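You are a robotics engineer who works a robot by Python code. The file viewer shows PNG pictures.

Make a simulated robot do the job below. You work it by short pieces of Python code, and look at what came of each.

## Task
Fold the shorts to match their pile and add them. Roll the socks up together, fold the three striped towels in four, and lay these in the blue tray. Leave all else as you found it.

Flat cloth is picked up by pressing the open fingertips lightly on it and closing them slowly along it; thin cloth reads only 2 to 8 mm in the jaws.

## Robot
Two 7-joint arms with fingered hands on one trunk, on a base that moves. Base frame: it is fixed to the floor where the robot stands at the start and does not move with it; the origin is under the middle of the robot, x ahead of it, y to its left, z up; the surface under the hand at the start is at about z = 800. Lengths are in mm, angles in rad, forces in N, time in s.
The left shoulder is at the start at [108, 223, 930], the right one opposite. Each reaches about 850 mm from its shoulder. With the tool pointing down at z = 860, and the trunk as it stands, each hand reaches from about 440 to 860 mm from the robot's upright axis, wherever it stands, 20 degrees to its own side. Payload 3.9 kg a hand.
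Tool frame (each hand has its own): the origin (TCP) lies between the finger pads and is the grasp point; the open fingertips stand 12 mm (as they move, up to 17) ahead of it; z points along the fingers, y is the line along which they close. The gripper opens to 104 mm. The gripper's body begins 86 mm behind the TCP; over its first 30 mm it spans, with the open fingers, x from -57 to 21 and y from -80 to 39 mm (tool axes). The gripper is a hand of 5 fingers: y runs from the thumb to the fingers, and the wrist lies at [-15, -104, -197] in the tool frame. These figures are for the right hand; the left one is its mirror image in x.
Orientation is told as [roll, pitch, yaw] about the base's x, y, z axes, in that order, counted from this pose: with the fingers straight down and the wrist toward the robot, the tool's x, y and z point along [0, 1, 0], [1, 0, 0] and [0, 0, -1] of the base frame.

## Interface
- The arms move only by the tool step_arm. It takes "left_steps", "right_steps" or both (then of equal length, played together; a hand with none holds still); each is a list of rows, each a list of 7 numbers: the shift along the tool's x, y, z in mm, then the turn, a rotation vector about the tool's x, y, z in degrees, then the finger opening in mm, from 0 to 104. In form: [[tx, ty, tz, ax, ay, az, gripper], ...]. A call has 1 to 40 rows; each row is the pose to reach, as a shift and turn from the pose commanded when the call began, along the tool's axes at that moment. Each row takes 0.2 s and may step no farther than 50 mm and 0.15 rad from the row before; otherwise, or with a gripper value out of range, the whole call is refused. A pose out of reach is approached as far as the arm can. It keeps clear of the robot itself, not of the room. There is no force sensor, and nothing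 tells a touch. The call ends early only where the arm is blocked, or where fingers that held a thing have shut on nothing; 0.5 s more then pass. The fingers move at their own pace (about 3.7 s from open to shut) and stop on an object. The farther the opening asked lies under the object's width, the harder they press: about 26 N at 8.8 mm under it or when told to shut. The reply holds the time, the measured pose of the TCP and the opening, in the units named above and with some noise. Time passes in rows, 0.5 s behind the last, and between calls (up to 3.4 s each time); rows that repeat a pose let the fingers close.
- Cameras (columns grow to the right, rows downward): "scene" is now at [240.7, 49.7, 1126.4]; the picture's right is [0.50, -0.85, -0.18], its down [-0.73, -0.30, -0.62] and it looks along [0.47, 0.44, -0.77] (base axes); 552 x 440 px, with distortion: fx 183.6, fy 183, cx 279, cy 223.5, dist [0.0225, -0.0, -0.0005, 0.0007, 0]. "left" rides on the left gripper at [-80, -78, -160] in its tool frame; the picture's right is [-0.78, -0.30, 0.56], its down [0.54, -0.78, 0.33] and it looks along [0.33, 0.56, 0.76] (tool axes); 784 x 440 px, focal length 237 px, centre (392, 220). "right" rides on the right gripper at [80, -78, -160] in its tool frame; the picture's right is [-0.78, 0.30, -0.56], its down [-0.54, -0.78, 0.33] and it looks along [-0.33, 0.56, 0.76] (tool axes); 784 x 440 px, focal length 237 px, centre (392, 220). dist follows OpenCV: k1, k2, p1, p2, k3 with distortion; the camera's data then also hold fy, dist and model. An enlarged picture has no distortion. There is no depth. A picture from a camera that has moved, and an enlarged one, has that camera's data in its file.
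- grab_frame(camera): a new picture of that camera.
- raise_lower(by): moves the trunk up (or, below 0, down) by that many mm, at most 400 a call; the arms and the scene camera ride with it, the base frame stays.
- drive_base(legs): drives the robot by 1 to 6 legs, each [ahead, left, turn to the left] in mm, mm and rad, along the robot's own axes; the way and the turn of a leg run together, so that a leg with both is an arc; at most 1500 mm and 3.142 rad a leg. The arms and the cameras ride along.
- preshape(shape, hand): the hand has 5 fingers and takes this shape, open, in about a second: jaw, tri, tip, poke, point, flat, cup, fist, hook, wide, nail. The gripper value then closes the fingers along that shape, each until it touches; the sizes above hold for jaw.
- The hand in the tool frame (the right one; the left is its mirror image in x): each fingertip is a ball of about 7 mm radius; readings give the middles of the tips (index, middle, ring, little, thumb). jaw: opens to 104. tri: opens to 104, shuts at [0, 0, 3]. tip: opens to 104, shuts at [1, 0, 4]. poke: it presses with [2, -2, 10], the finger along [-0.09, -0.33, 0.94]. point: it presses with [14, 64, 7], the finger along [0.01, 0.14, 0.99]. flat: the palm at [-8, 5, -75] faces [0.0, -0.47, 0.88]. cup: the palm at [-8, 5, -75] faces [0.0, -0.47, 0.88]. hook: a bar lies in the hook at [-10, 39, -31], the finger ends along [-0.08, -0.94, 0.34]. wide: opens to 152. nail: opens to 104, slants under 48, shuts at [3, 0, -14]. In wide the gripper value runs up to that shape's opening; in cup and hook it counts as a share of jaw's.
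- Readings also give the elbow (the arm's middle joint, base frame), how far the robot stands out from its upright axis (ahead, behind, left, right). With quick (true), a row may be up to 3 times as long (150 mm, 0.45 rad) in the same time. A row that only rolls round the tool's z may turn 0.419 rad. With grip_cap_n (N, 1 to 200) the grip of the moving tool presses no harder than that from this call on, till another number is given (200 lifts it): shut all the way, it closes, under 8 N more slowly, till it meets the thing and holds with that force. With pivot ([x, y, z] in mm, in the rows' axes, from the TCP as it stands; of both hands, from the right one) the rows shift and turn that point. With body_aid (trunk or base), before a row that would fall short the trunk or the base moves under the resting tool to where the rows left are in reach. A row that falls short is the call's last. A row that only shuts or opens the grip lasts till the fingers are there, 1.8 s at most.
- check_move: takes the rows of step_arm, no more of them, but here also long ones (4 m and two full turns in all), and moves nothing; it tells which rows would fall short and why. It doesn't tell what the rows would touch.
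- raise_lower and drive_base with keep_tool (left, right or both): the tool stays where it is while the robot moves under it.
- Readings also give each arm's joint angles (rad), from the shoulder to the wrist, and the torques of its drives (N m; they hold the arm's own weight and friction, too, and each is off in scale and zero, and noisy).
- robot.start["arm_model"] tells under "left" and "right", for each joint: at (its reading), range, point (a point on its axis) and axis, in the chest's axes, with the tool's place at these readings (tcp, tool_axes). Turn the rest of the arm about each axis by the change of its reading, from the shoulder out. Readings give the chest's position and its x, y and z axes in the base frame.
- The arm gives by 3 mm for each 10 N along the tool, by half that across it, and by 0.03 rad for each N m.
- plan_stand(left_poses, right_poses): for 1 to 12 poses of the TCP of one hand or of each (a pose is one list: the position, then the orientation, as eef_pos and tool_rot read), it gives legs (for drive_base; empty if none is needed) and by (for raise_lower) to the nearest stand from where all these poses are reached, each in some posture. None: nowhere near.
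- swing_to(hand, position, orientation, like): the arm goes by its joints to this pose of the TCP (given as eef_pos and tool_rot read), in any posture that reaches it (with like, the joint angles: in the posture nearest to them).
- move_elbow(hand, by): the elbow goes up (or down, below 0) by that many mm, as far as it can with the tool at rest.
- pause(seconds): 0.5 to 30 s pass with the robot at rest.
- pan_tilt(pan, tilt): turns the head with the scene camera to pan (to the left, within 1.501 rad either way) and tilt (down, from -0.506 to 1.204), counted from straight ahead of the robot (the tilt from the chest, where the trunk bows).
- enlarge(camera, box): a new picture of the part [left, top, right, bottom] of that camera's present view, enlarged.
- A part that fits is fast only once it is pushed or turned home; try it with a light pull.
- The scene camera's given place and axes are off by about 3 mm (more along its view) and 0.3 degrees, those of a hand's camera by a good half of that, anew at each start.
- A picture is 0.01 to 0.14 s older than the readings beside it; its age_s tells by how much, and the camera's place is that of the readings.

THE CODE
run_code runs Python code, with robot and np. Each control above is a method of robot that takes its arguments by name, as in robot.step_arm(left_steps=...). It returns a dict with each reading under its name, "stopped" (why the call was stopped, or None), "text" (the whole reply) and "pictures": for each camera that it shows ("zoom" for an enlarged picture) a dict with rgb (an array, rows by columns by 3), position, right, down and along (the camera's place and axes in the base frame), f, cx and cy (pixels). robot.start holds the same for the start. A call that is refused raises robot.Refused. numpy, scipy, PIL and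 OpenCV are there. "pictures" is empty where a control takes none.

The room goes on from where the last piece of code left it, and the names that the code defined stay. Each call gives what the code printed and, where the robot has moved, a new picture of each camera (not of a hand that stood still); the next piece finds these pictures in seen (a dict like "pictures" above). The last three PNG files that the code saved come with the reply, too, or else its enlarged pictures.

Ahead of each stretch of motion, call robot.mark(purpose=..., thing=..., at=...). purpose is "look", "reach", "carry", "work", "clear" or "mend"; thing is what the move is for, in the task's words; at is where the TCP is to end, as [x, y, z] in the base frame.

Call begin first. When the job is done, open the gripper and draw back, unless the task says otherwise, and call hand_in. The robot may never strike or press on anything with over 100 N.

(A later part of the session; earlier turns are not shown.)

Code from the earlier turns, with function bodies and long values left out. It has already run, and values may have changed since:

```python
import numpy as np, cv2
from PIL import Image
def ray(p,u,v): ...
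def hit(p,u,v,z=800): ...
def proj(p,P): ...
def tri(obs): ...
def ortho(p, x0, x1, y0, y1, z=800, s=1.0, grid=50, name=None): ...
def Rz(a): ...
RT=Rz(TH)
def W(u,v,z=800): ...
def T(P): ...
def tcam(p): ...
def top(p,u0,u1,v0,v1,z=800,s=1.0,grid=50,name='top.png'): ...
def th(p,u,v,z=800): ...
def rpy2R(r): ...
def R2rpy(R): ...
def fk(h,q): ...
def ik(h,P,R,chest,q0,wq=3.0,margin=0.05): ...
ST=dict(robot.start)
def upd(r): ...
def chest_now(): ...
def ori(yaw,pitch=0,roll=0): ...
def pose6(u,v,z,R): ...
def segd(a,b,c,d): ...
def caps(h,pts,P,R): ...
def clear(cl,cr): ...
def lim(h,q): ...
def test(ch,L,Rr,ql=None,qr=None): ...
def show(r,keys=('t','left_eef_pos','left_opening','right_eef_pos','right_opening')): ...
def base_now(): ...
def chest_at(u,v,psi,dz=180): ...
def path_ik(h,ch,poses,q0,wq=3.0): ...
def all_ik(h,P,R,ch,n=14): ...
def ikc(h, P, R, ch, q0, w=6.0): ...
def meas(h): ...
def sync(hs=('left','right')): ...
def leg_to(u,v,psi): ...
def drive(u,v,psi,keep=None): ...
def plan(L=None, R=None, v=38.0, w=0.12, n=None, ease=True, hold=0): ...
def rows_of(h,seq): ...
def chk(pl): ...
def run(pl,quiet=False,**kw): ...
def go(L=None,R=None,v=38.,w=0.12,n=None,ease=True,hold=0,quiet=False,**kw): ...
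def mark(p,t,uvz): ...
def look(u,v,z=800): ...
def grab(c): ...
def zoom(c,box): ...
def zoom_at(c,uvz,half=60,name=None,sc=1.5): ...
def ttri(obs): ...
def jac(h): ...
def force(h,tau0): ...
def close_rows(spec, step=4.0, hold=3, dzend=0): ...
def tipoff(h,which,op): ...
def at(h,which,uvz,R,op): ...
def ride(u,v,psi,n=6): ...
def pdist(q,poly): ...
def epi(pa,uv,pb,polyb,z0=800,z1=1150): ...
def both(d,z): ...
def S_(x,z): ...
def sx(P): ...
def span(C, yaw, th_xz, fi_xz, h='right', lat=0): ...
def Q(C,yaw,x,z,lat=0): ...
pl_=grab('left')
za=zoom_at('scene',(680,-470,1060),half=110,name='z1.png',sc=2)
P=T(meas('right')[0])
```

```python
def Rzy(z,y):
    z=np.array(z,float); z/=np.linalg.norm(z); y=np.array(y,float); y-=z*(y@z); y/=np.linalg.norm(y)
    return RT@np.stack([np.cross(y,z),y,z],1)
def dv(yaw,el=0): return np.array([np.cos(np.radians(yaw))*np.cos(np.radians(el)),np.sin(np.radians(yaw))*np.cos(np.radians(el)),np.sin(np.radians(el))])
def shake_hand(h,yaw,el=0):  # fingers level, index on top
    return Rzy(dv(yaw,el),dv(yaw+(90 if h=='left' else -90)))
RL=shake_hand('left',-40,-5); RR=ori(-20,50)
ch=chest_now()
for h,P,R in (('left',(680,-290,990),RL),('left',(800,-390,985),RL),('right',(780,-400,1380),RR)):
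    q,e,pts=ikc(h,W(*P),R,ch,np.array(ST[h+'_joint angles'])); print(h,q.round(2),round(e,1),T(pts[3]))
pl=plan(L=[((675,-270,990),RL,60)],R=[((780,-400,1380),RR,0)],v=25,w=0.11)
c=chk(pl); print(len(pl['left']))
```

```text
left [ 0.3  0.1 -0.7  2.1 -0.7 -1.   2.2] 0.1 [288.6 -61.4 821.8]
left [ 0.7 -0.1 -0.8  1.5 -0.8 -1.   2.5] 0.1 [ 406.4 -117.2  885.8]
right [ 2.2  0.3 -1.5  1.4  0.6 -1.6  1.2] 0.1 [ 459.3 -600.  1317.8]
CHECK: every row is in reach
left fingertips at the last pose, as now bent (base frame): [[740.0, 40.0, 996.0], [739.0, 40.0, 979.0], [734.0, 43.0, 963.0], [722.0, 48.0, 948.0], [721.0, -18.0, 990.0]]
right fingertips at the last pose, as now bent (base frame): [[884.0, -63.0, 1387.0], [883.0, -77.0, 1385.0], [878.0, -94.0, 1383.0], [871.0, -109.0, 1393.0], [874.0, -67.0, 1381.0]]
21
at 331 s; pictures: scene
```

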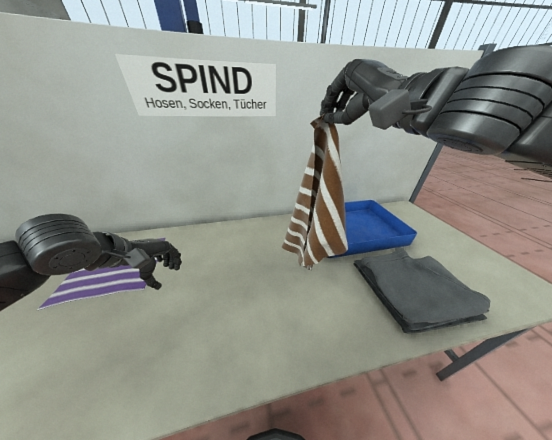

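```python
print(T(ST['left_elbow']))
RL=Rzy(dv(-42,-15),dv(48,-10))
mark('reach','brown striped towel',(680,-275,1015))
pl=plan(L=[((680,-275,1015),RL,60)],R=[((780,-400,1380),RR,0)],v=25,w=0.11)
c=chk(pl)
if 'short' not in c['text']:
    run(pl); look(760,-370,1050)
za=zoom_at('scene',(770,-370,1010),half=80,name='z1.png',sc=2)
pl_=grab('left'); Image.fromarray(pl_['rgb']).resize((1568,880),Image.LANCZOS).save('l.png')
```

```text
[ 400.6  191.7 1085. ]
CHECK: every row is in reach
left fingertips at the last pose, as now bent (base frame): [[748.0, 37.0, 1015.0], [743.0, 36.0, 999.0], [735.0, 37.0, 984.0], [719.0, 41.0, 972.0], [728.0, -21.0, 1019.0]]
right fingertips at the last pose, as now bent (base frame): [[884.0, -63.0, 1387.0], [883.0, -77.0, 1385.0], [878.0, -94.0, 1383.0], [871.0, -109.0, 1393.0], [874.0, -67.0, 1381.0]]
t=336.0 | L [ 679.7 -274.9 1015.2] op 59.2 | R [ 779.8 -399.4 1380.8] op 3.4
    left meas-cmd [-0.3  0.1  0.2] rot [-0.1  0.  -0.2] q [0.766, 0.33, -0.948, 2.227, -0.246, -1.592, 2.47] elbow [416.6  23.4 904. ]
    right meas-cmd [-0.2  0.6  0.8] rot [-0.1 -0.1  0.2] q [2.436, 0.319, -1.761, 1.447, 0.808, -1.466, 1.391] elbow [ 422.5 -597.4 1363. ]
at 338 s; pictures: scene, right, left, z1.png, l.png
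```

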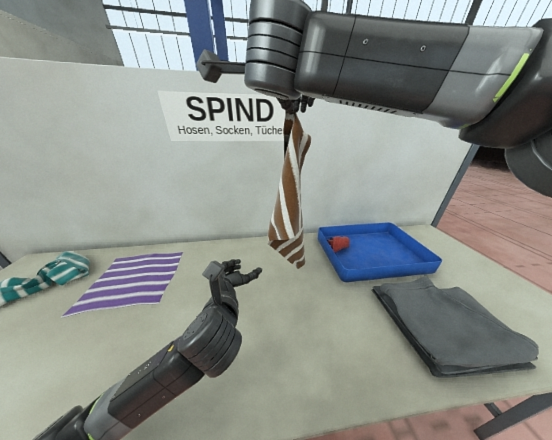

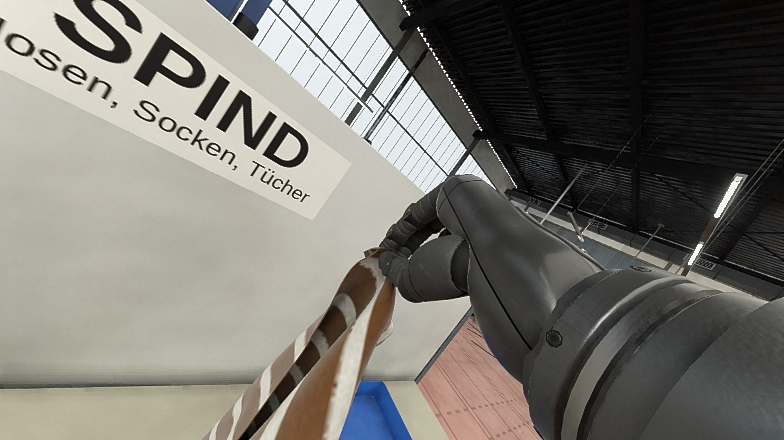

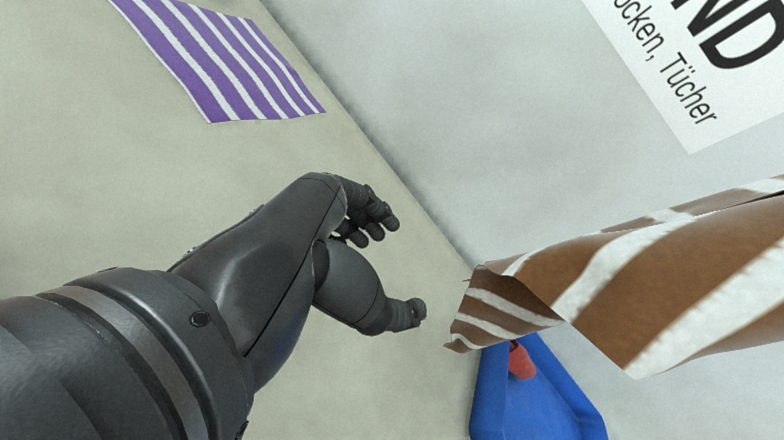

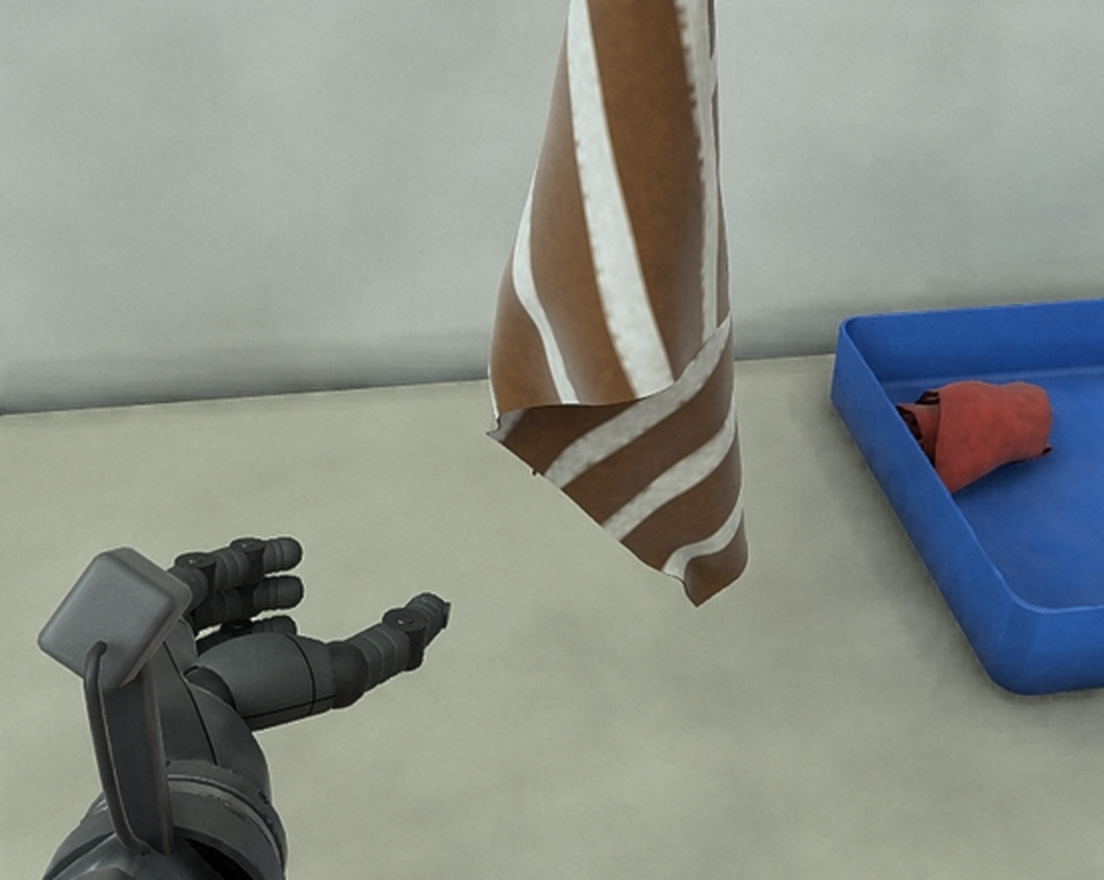

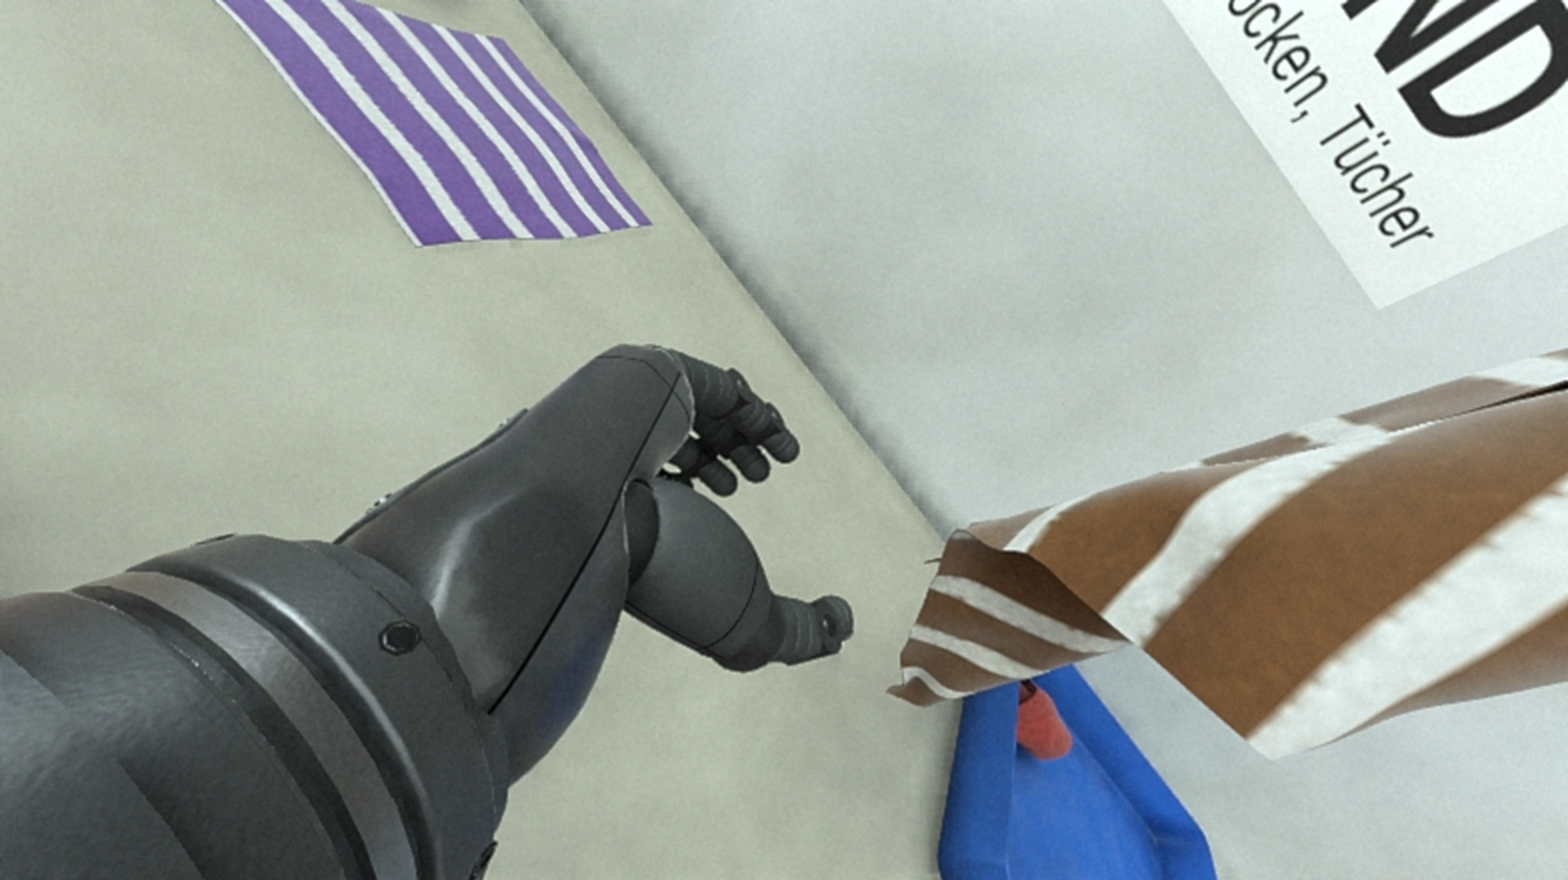

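```python
zl=zoom('left',[420,210,660,345]); Image.fromarray(zl['rgb']).resize((1568,880),Image.LANCZOS).save('z2.png')
zs=zoom_at('scene',tuple(th(za,540/2,450/2,1000)),half=35,name='z1.png',sc=2)
for nm,a,b in (('B',(535,473),(925,562)),('C',(697,605),(888,692)),('s4',(570,404),(1018,552)),('s3',(655,397),(1125,630)),('nose',(487,433),(955,532))):
    print(nm,ttri([(za,a[0]/2,a[1]/2),(pl_,b[0]/2,b[1]/2)]))
zr=zoom('right',[150,240,450,440]); Image.fromarray(zr['rgb']).save('z3.png')
```

```text
B (array([ 775.3, -360.3,  992.5]), array([0.5, 0.5]))
C (array([ 776.1, -446.9,  895.1]), array([0.7, 0.7]))
s4 (array([ 767.7, -373.2, 1042.3]), array([5.3, 5.3]))
s3 (array([ 728.5, -402.3, 1073.4]), array([8., 8.]))
nose (array([ 749.7, -336.2, 1035.9]), array([0.9, 0.9]))
at 338 s; pictures: z2.png, z1.png, z3.png
```

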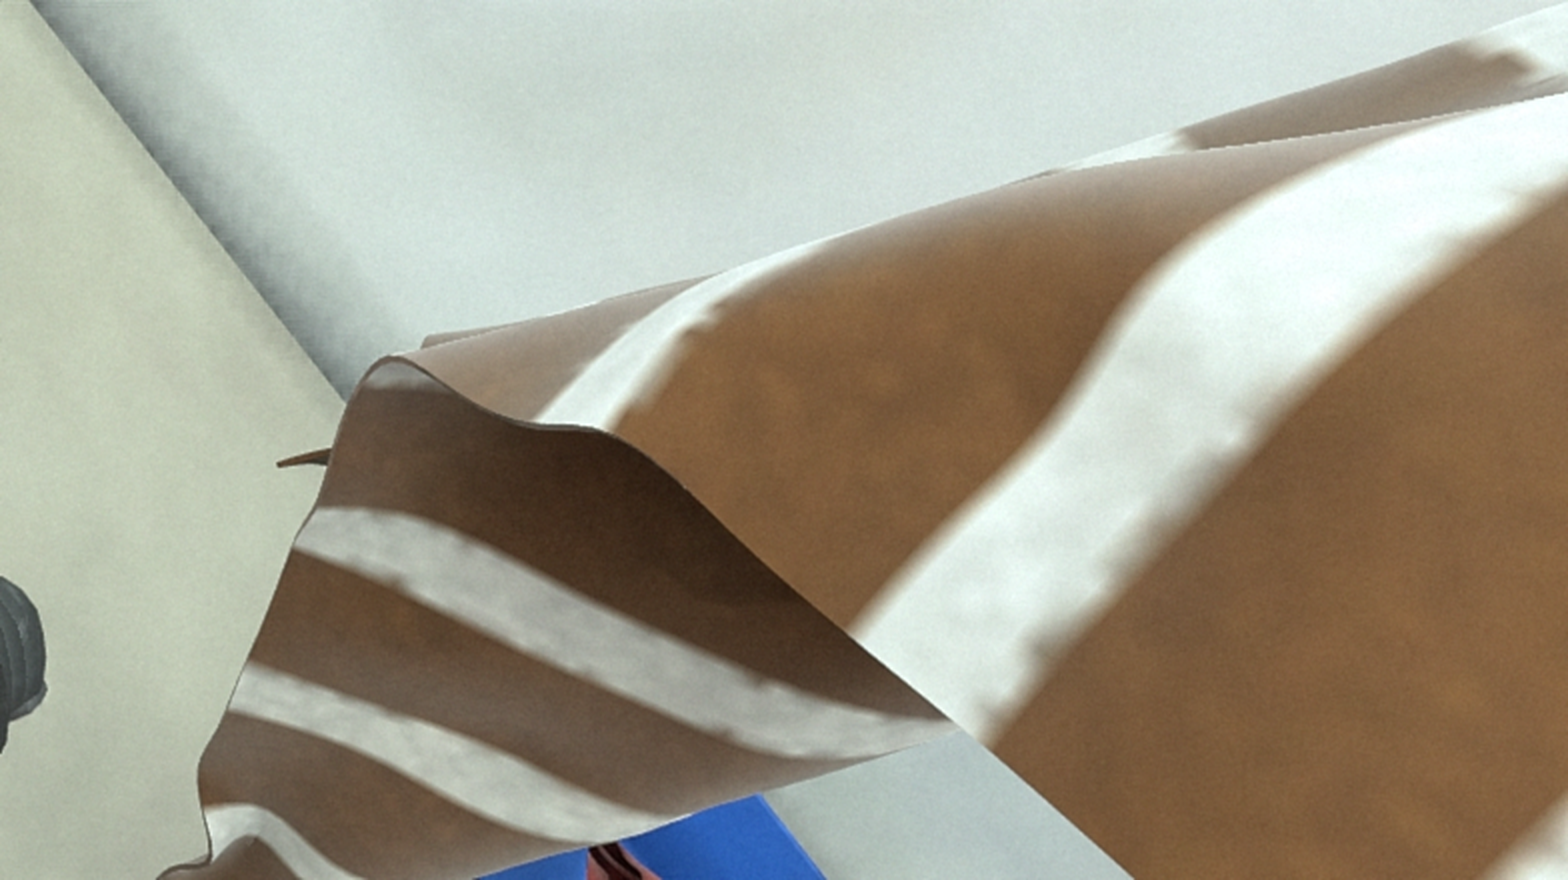

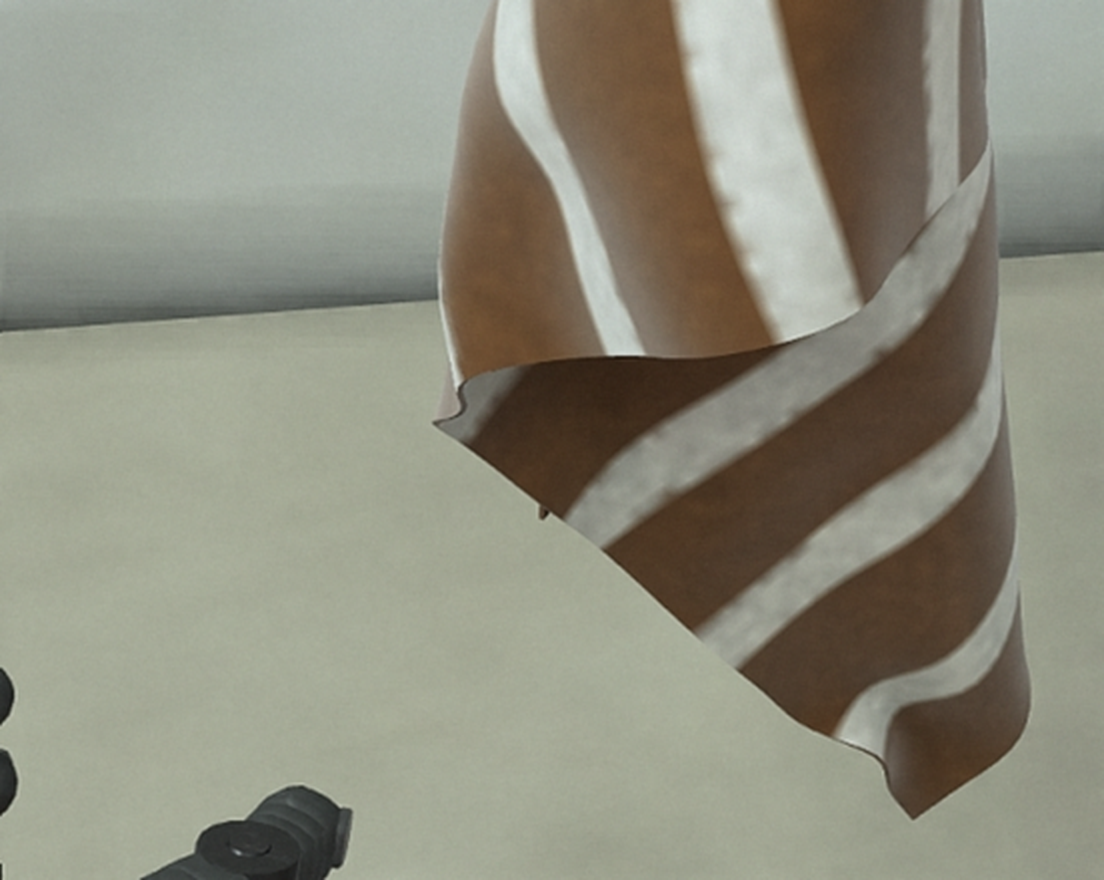

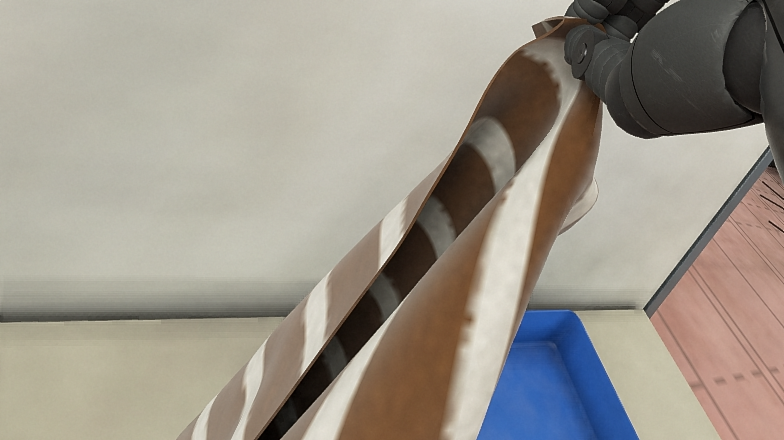

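```python
RL=Rzy(dv(-62,-10),dv(28,-10))
mark('reach','brown striped towel',(792,-366,1012))
pl=plan(L=[((757,-300,1000),RL,34)],v=18,w=0.1)
c=chk(pl)
if 'short' not in c['text']: run(pl)
zl=zoom_at('left',(780,-350,1005),half=110,name='z2.png',sc=2)
zs=zoom_at('scene',(770,-345,1010),half=35,name='z1.png',sc=2)
print(proj(zl,W(775.3,-360.3,992.5))*2,proj(zs,W(775.3,-360.3,992.5))*2)
```

```text
CHECK: every row is in reach
left fingertips at the last pose, as now bent (base frame): [[841.0, 43.0, 999.0], [837.0, 43.0, 983.0], [830.0, 45.0, 967.0], [819.0, 54.0, 954.0], [794.0, -14.0, 1006.0]]
t=340.8 | L [ 757.1 -300.5  999.7] op 36.1 | R [ 779.9 -399.1 1380.8] op 3.4
    left meas-cmd [ 0.1 -0.5 -0.3] rot [ 0.  -0.1  0.1] q [0.834, 0.456, -0.895, 1.909, 0.082, -0.908, 2.393] elbow [423.4  62.8 930. ]
[[755.4 542.6]] [[622.6 493.4]]
at 341 s; pictures: scene, left, z2.png, z1.png
```

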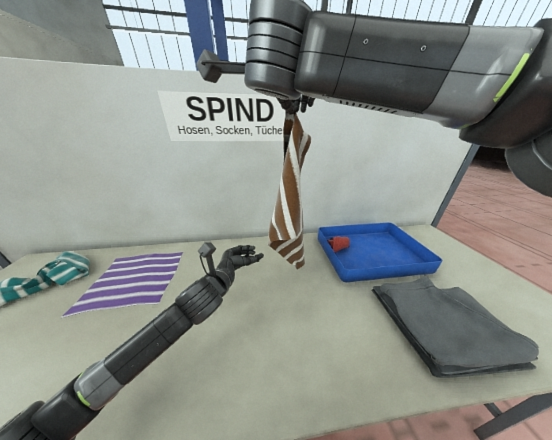

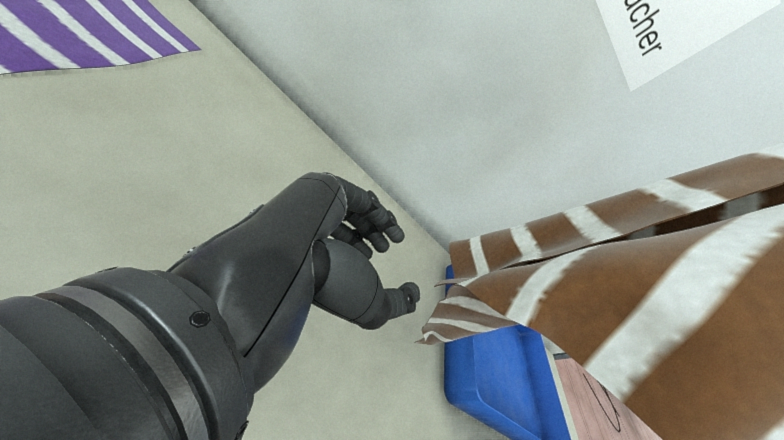

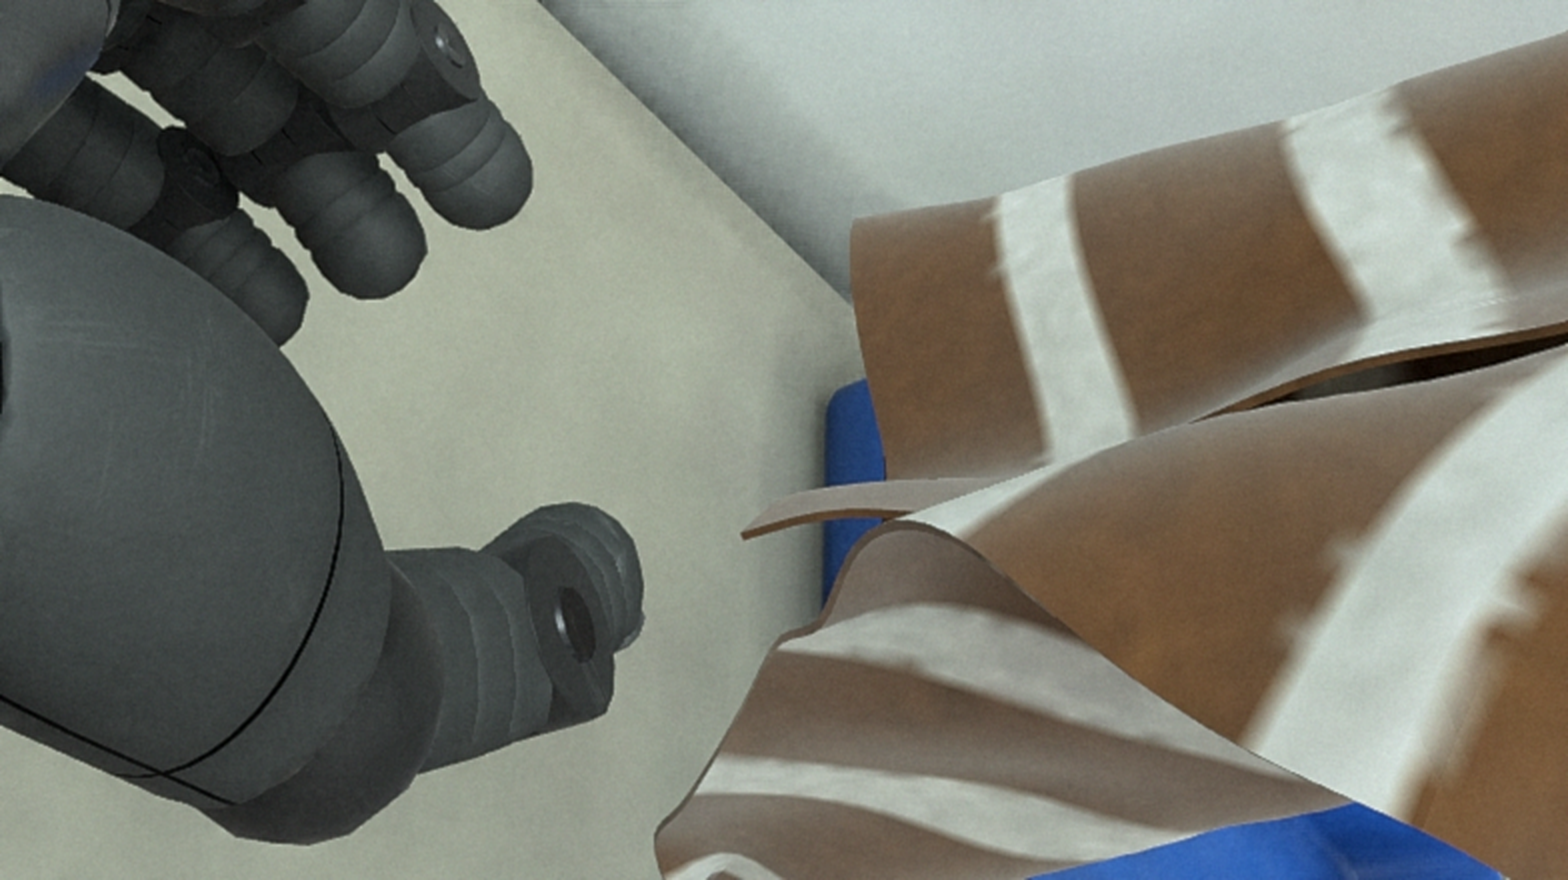

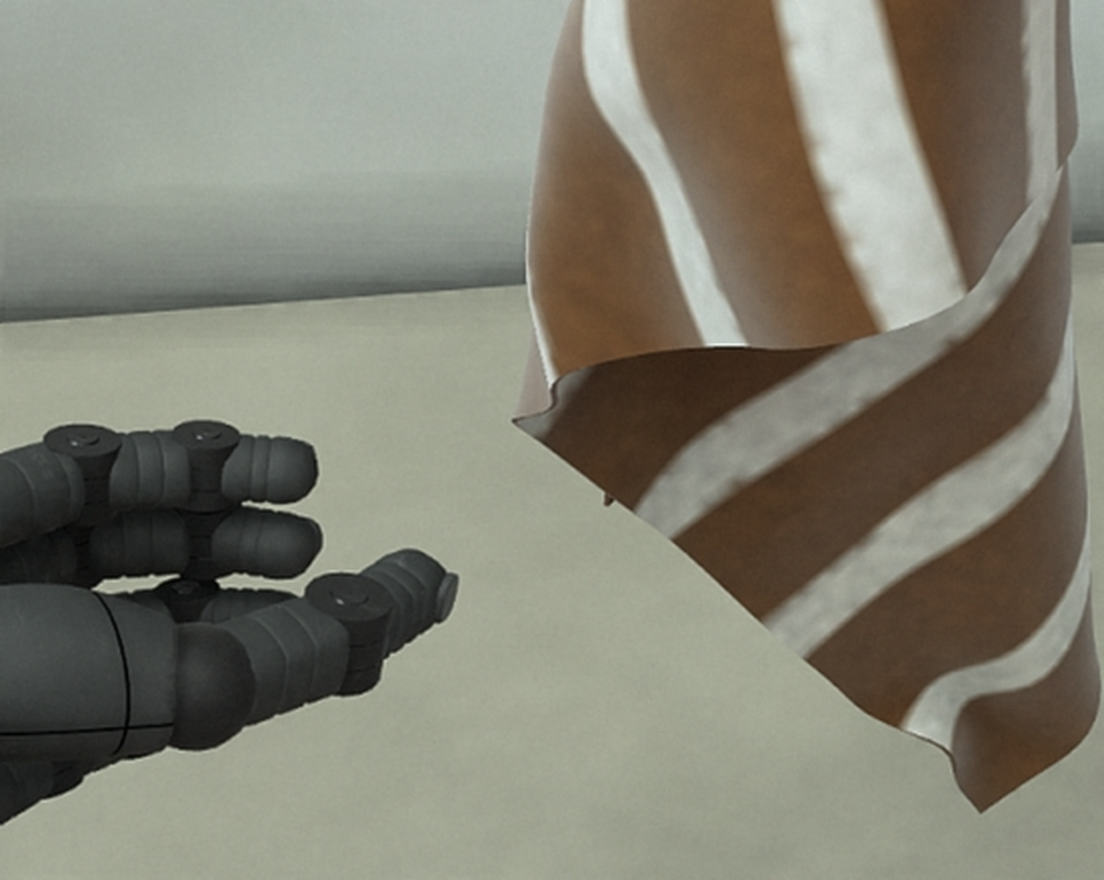

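```python
print(ttri([(zs,608/2,503/2),(zl,745/2,537/2)]))
go(L=[((783,-346,998),RL,25),((797,-371,1009),RL,25)],v=11)
zl=zoom_at('left',(790,-365,1008),half=100,name='z2.png',sc=1.6)
zs=zoom_at('scene',(785,-365,1010),half=35,name='z1.png',sc=2)
```

```text
(array([ 773.4, -357. ,  992.7]), array([0.8, 0.8]))
t=343.3 | L [ 797.5 -372.7 1008.9] op 27.1 | R [ 779.7 -399.5 1380.7] op 3.4
    left meas-cmd [ 0.5 -1.7 -0.1] rot [ 0.  -0.1  0.1] q [0.951, 0.23, -0.948, 1.651, 0.03, -0.895, 2.398] elbow [461.7  -8.6 943. ]
at 344 s; pictures: scene, left, z2.png, z1.png
```

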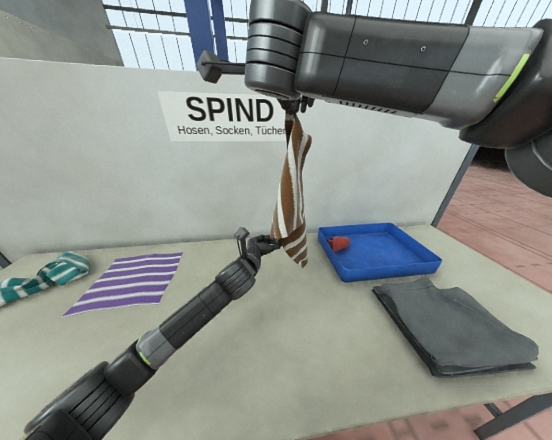

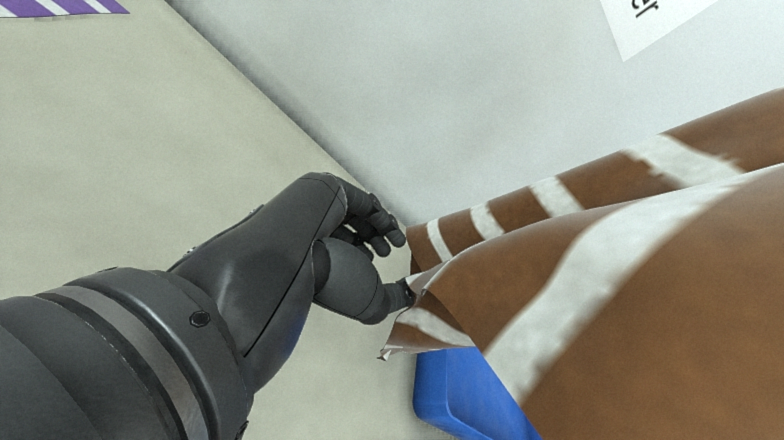

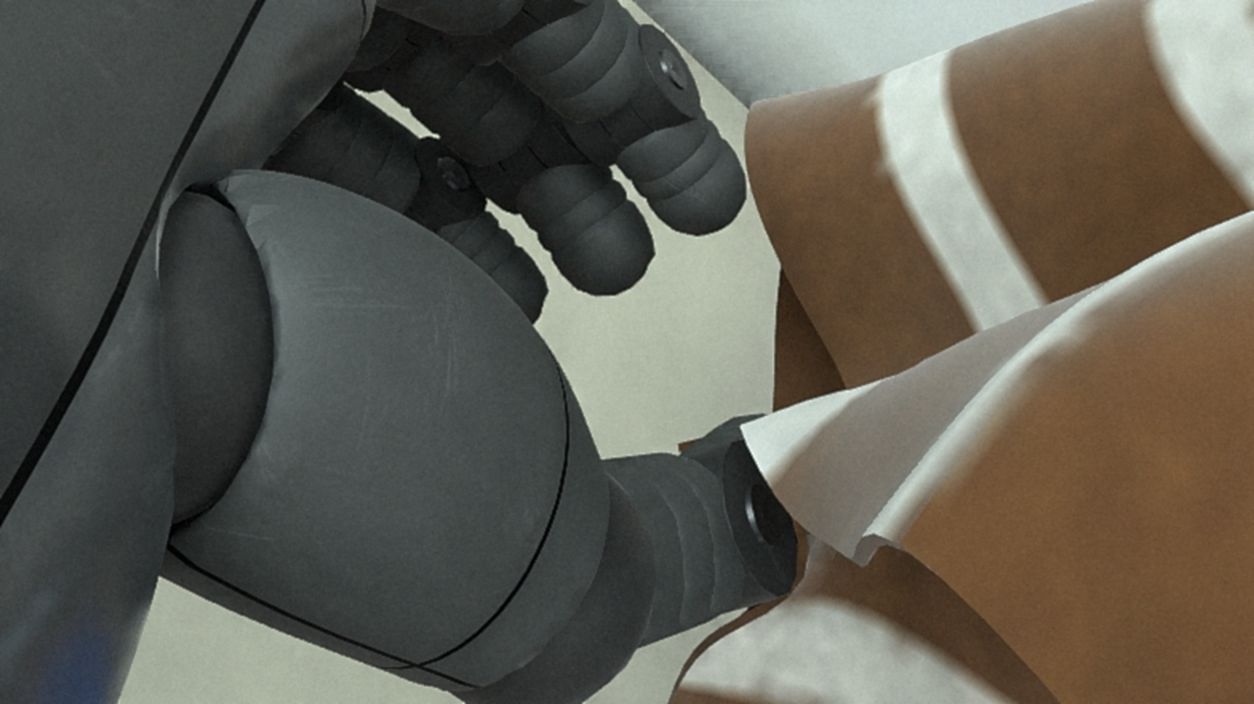

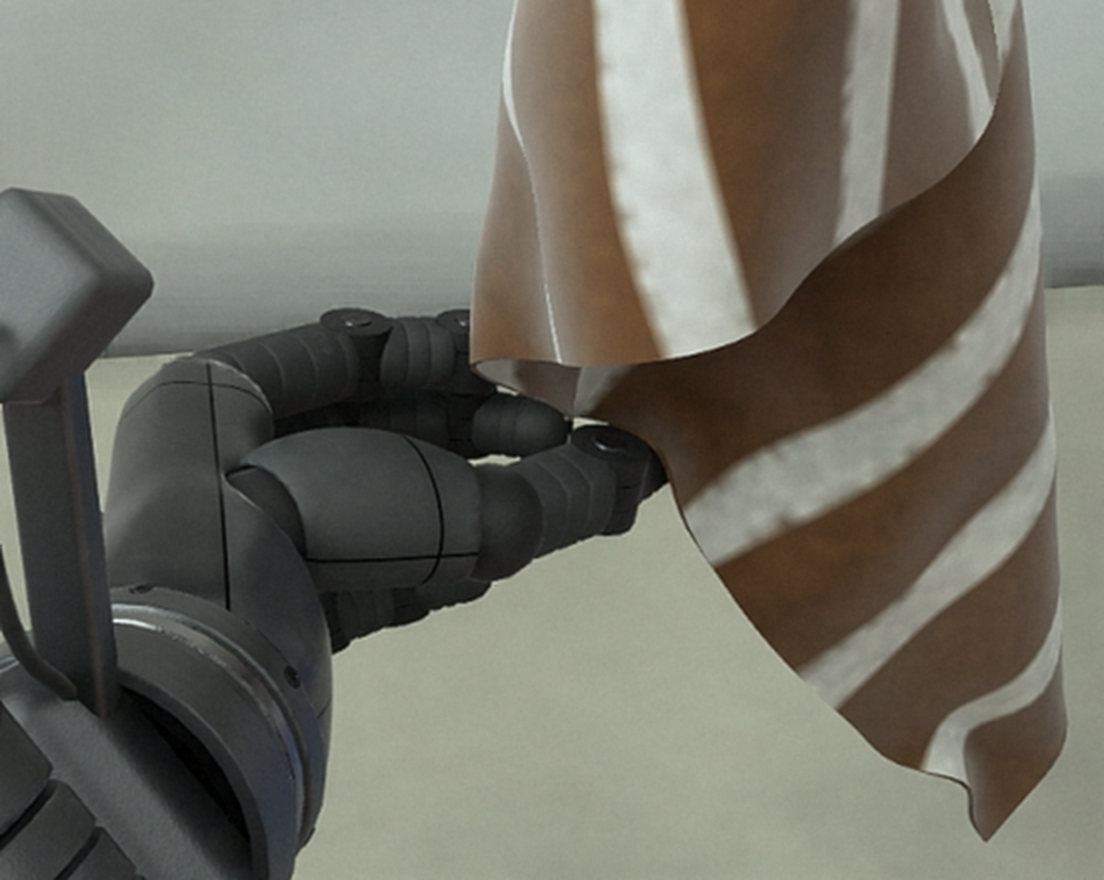

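```python
Pm,Rm=meas('left')
for nm,(u,v) in dict(B=(680,445),e1=(845,388),e2=(780,265),e3=(750,105),nose=(742,425)).items():
    for z in (985,992,1000,1030):
        X=hit(zl,u/1.6,v/1.6,z); print(nm,z,T(X),(Rm.T@(X-Pm)).round(1))
print(ST['text'])
```

```text
B 985 [ 804.  -394.7  985. ] [20.1 -1.2 26.3]
B 992 [ 797.7 -388.9  992. ] [15.2 -4.9 17.1]
B 1000 [ 790.5 -382.3 1000. ] [ 9.6 -9.2  6.6]
B 1030 [ 763.3 -357.5 1030. ] [-11.5 -25.3 -32.7]
e1 985 [ 837.7 -428.2  985. ] [10.  11.2 71. ]
e1 992 [ 829.7 -420.8  992. ] [ 5.6  6.8 59.6]
e1 1000 [ 820.6 -412.3 1000. ] [ 0.5  1.8 46.7]
e1 1030 [ 786.4 -380.5 1030. ] [-18.5 -16.9  -2.1]
e2 985 [ 851.  -408.5  985. ] [ 8.3 32.3 60.1]
e2 992 [ 842.4 -402.1  992. ] [ 4.  26.9 49.3]
e2 1000 [ 832.5 -394.7 1000. ] [-1.  20.7 36.9]
e2 1030 [ 795.5 -367.  1030. ] [-19.6  -2.5  -9.5]
e3 985 [ 880.5 -394.5  985. ] [ 2.5 64.3 61.6]
e3 992 [ 870.4 -388.7  992. ] [-1.5 57.3 50.7]
e3 1000 [ 858.8 -382.2 1000. ] [-6.2 49.3 38.2]
e3 1030 [ 815.6 -357.4 1030. ] [-23.6  19.5  -8.5]
nose 985 [ 815.2 -406.1  985. ] [16.8  2.8 41.4]
nose 992 [ 808.3 -399.7  992. ] [12.  -1.2 31.5]
nose 1000 [ 800.5 -392.5 1000. ] [ 6.5 -5.7 20.1]
nose 1030 [ 771.  -365.3 1030. ] [-13.9 -22.6 -22.3]
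t: 343.3
left_eef_pos: [879.6, -34.5, 1008.9]
left_tool_rot: [-1.394, 0.168, 0.918]
left_opening: 27.1
left_shape: jaw
left_fingertips: [[-5.9, 20.1, 3.9], [11.0, 20.1, 3.7], [27.0, 19.6, -0.4], [42.6, 23.5, -12.1], [0.8, -21.3, 2.8]]
left_joint angles: [0.951, 0.23, -0.948, 1.651, 0.03, -0.895, 2.398]
left_joint torques: [14.17, -1.14, 5.21, 4.51, -0.77, 0.74, -0.1]
left_elbow: [429.0, 171.0, 943.0]
right_eef_pos: [873.6, -66.1, 1380.7]
right_tool_rot: [-0.002, -0.874, 0.054]
right_opening: 3.4
right_shape: jaw
right_fingertips: [[3.6, 11.5, 4.6], [-10.5, 7.8, 4.2], [-28.7, 4.7, 1.0], [-43.0, 7.0, -11.9], [-0.3, 1.0, -0.4]]
right_joint angles: [2.436, 0.319, -1.761, 1.45, 0.808, -1.468, 1.393]
right_joint torques: [14.54, 0.8, 5.19, -4.43, -1.35, 0.18, 0.04]
right_elbow: [621.0, -387.0, 1364.1]
left joints allow a turn about the tool's z of: [5.934, -2.443]
trunk travel left (down, up): [-256.0, 136.0]
robot x, y, heading: [268.9, -199.0, 0.392]
stands out: [660.0, 390.0, 350.0, 380.0]
chest position: [262.8, -202.1, 1141.1]
chest axes: [[0.9236, 0.377, -0.0688], [-0.3779, 0.9258, 0.0002], [0.0638, 0.0258, 0.9976]]
head pan, tilt: [-0.134, 0.457]
at 344 s; pictures: none, as the robot has not moved
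```

```python
RL=Rzy(dv(-98,-8),dv(-8,-8))
wp=at('left','thumb',(779,-374,1007),RL,20); print(wp[0])
pl=plan(L=[wp],v=10,w=0.09,hold=2)
c=chk(pl)
if 'short' not in c['text']: run(pl)
zl=zoom_at('left',(790,-370,1005),half=100,name='z2.png',sc=1.6)
zs=zoom_at('scene',(785,-365,1010),half=35,name='z1.png',sc=2)
```

```text
(np.float64(796.5968759528213), np.float64(-373.33405587329474), np.float64(1005.000881413941))
CHECK: every row is in reach
left fingertips at the last pose, as now bent (base frame): [[900.0, -35.0, 1008.0], [897.0, -33.0, 991.0], [894.0, -28.0, 976.0], [891.0, -14.0, 962.0], [860.0, -45.0, 1008.0]]
t=347.1 | L [ 796.9 -374.2 1004.7] op 21.2 | R [ 779.7 -399.  1380.8] op 3.4
    left meas-cmd [ 0.3 -0.8 -0.3] rot [ 0.1 -0.  -0.1] q [1.751, 0.337, -2.135, 1.257, 1.134, 0.339, 2.243] elbow [ 519.7   23.4 1163. ]
at 349 s; pictures: scene, left, z2.png, z1.png
```

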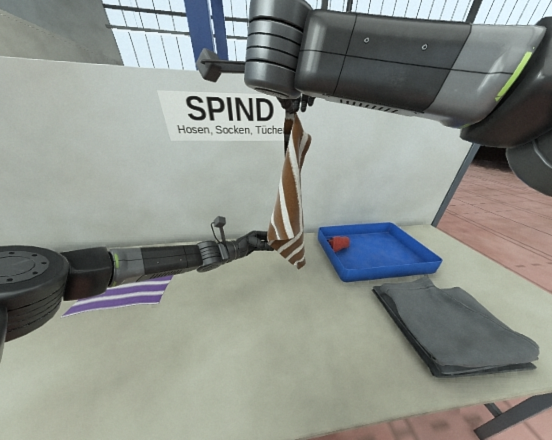

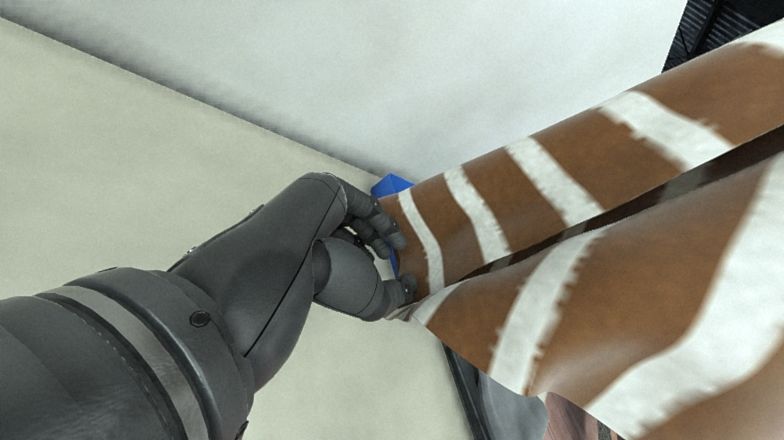

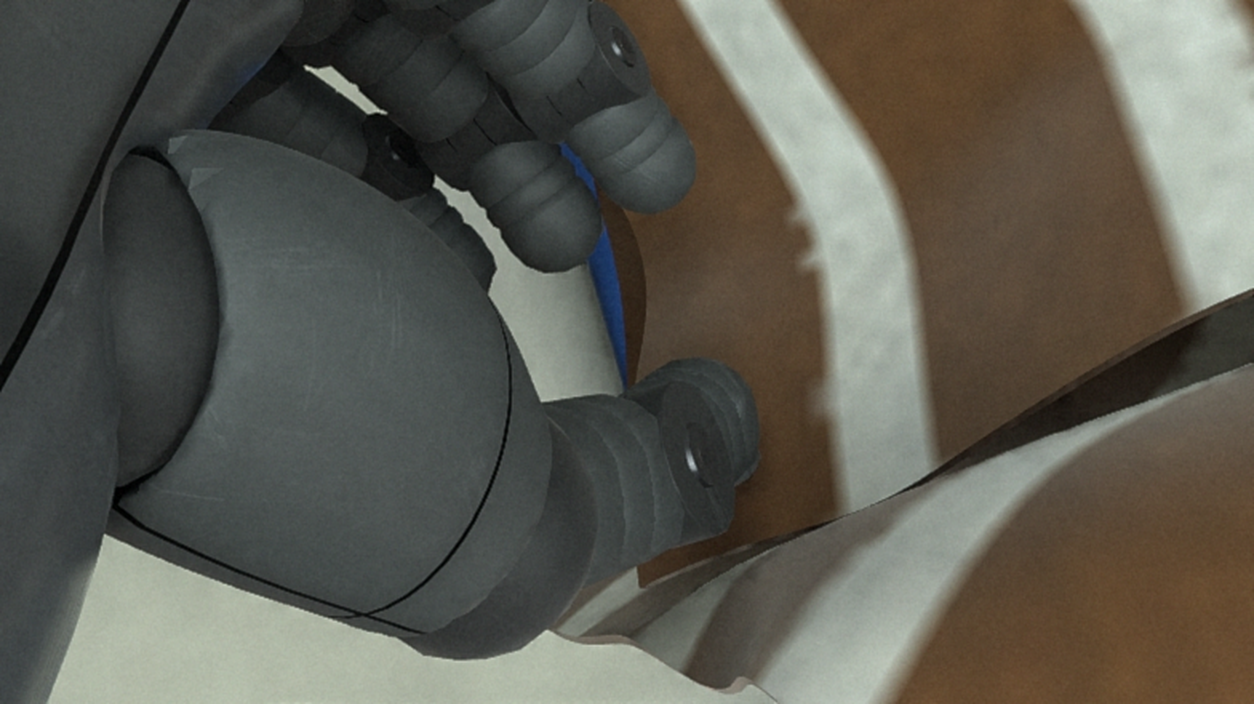

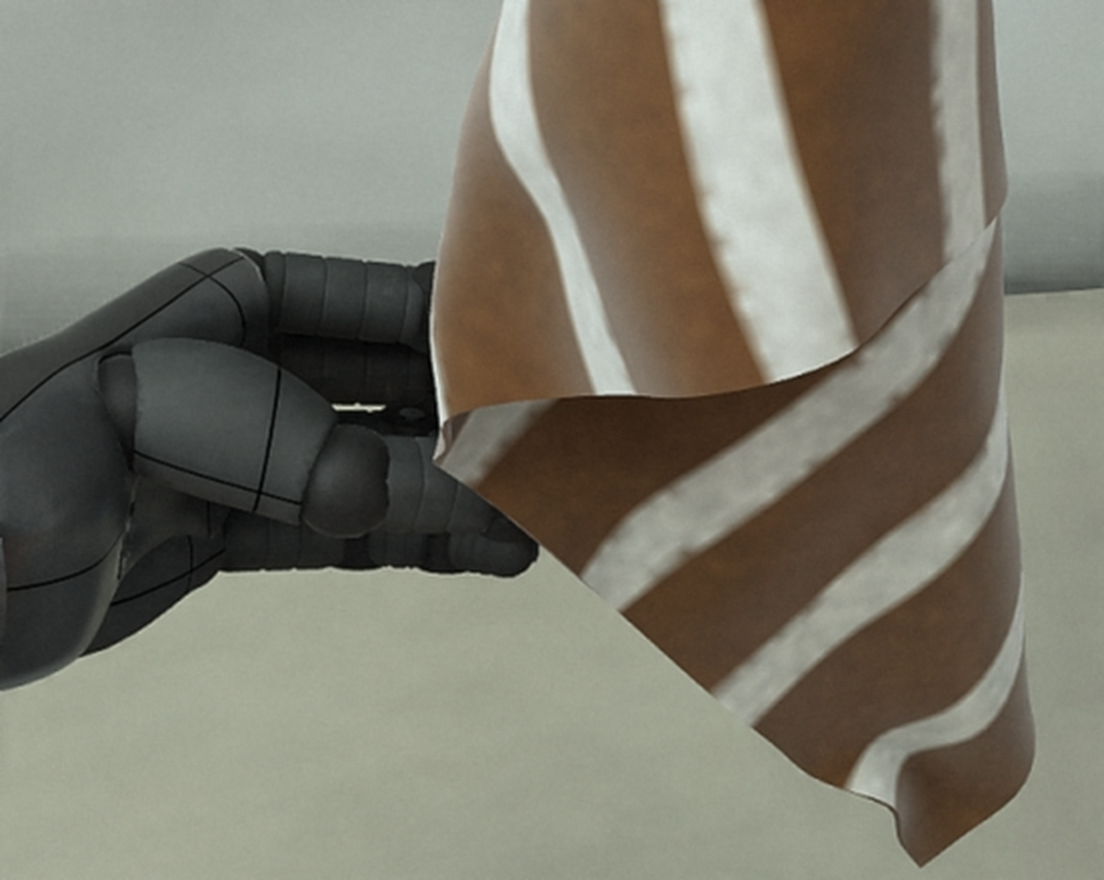

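```python
mark('mend','brown striped towel',(788,-368,1006))
RL=Rzy(dv(-88,-2),dv(2,-5))
pl=plan(L=[at('left','thumb',(776,-370,980),Rzy(dv(-93,-5),dv(-3,-6)),20),at('left','thumb',(769,-367,977),RL,20)],v=8,w=0.06,hold=2)
c=chk(pl)
if 'short' not in c['text']: run(pl)
zl=zoom_at('left',(780,-365,998),half=100,name='z2.png',sc=1.6)
zs=zoom_at('scene',(775,-360,1000),half=35,name='z1.png',sc=2)
```

```text
CHECK: every row is in reach
left fingertips at the last pose, as now bent (base frame): [[884.0, -27.0, 980.0], [883.0, -27.0, 963.0], [880.0, -24.0, 947.0], [875.0, -12.0, 932.0], [851.0, -41.0, 977.0]]
t=351.2 | L [ 786.4 -364.1  975.2] op 21.2 | R [ 779.8 -398.9 1380.7] op 3.4
    left meas-cmd [ 0.1 -0.6 -0.4] rot [-0.  -0.2 -0. ] q [1.351, 0.469, -1.641, 1.407, 1.862, 0.185, 1.115] elbow [ 493.8   62.5 1052. ]
at 352 s; pictures: scene, left, z2.png, z1.png
```

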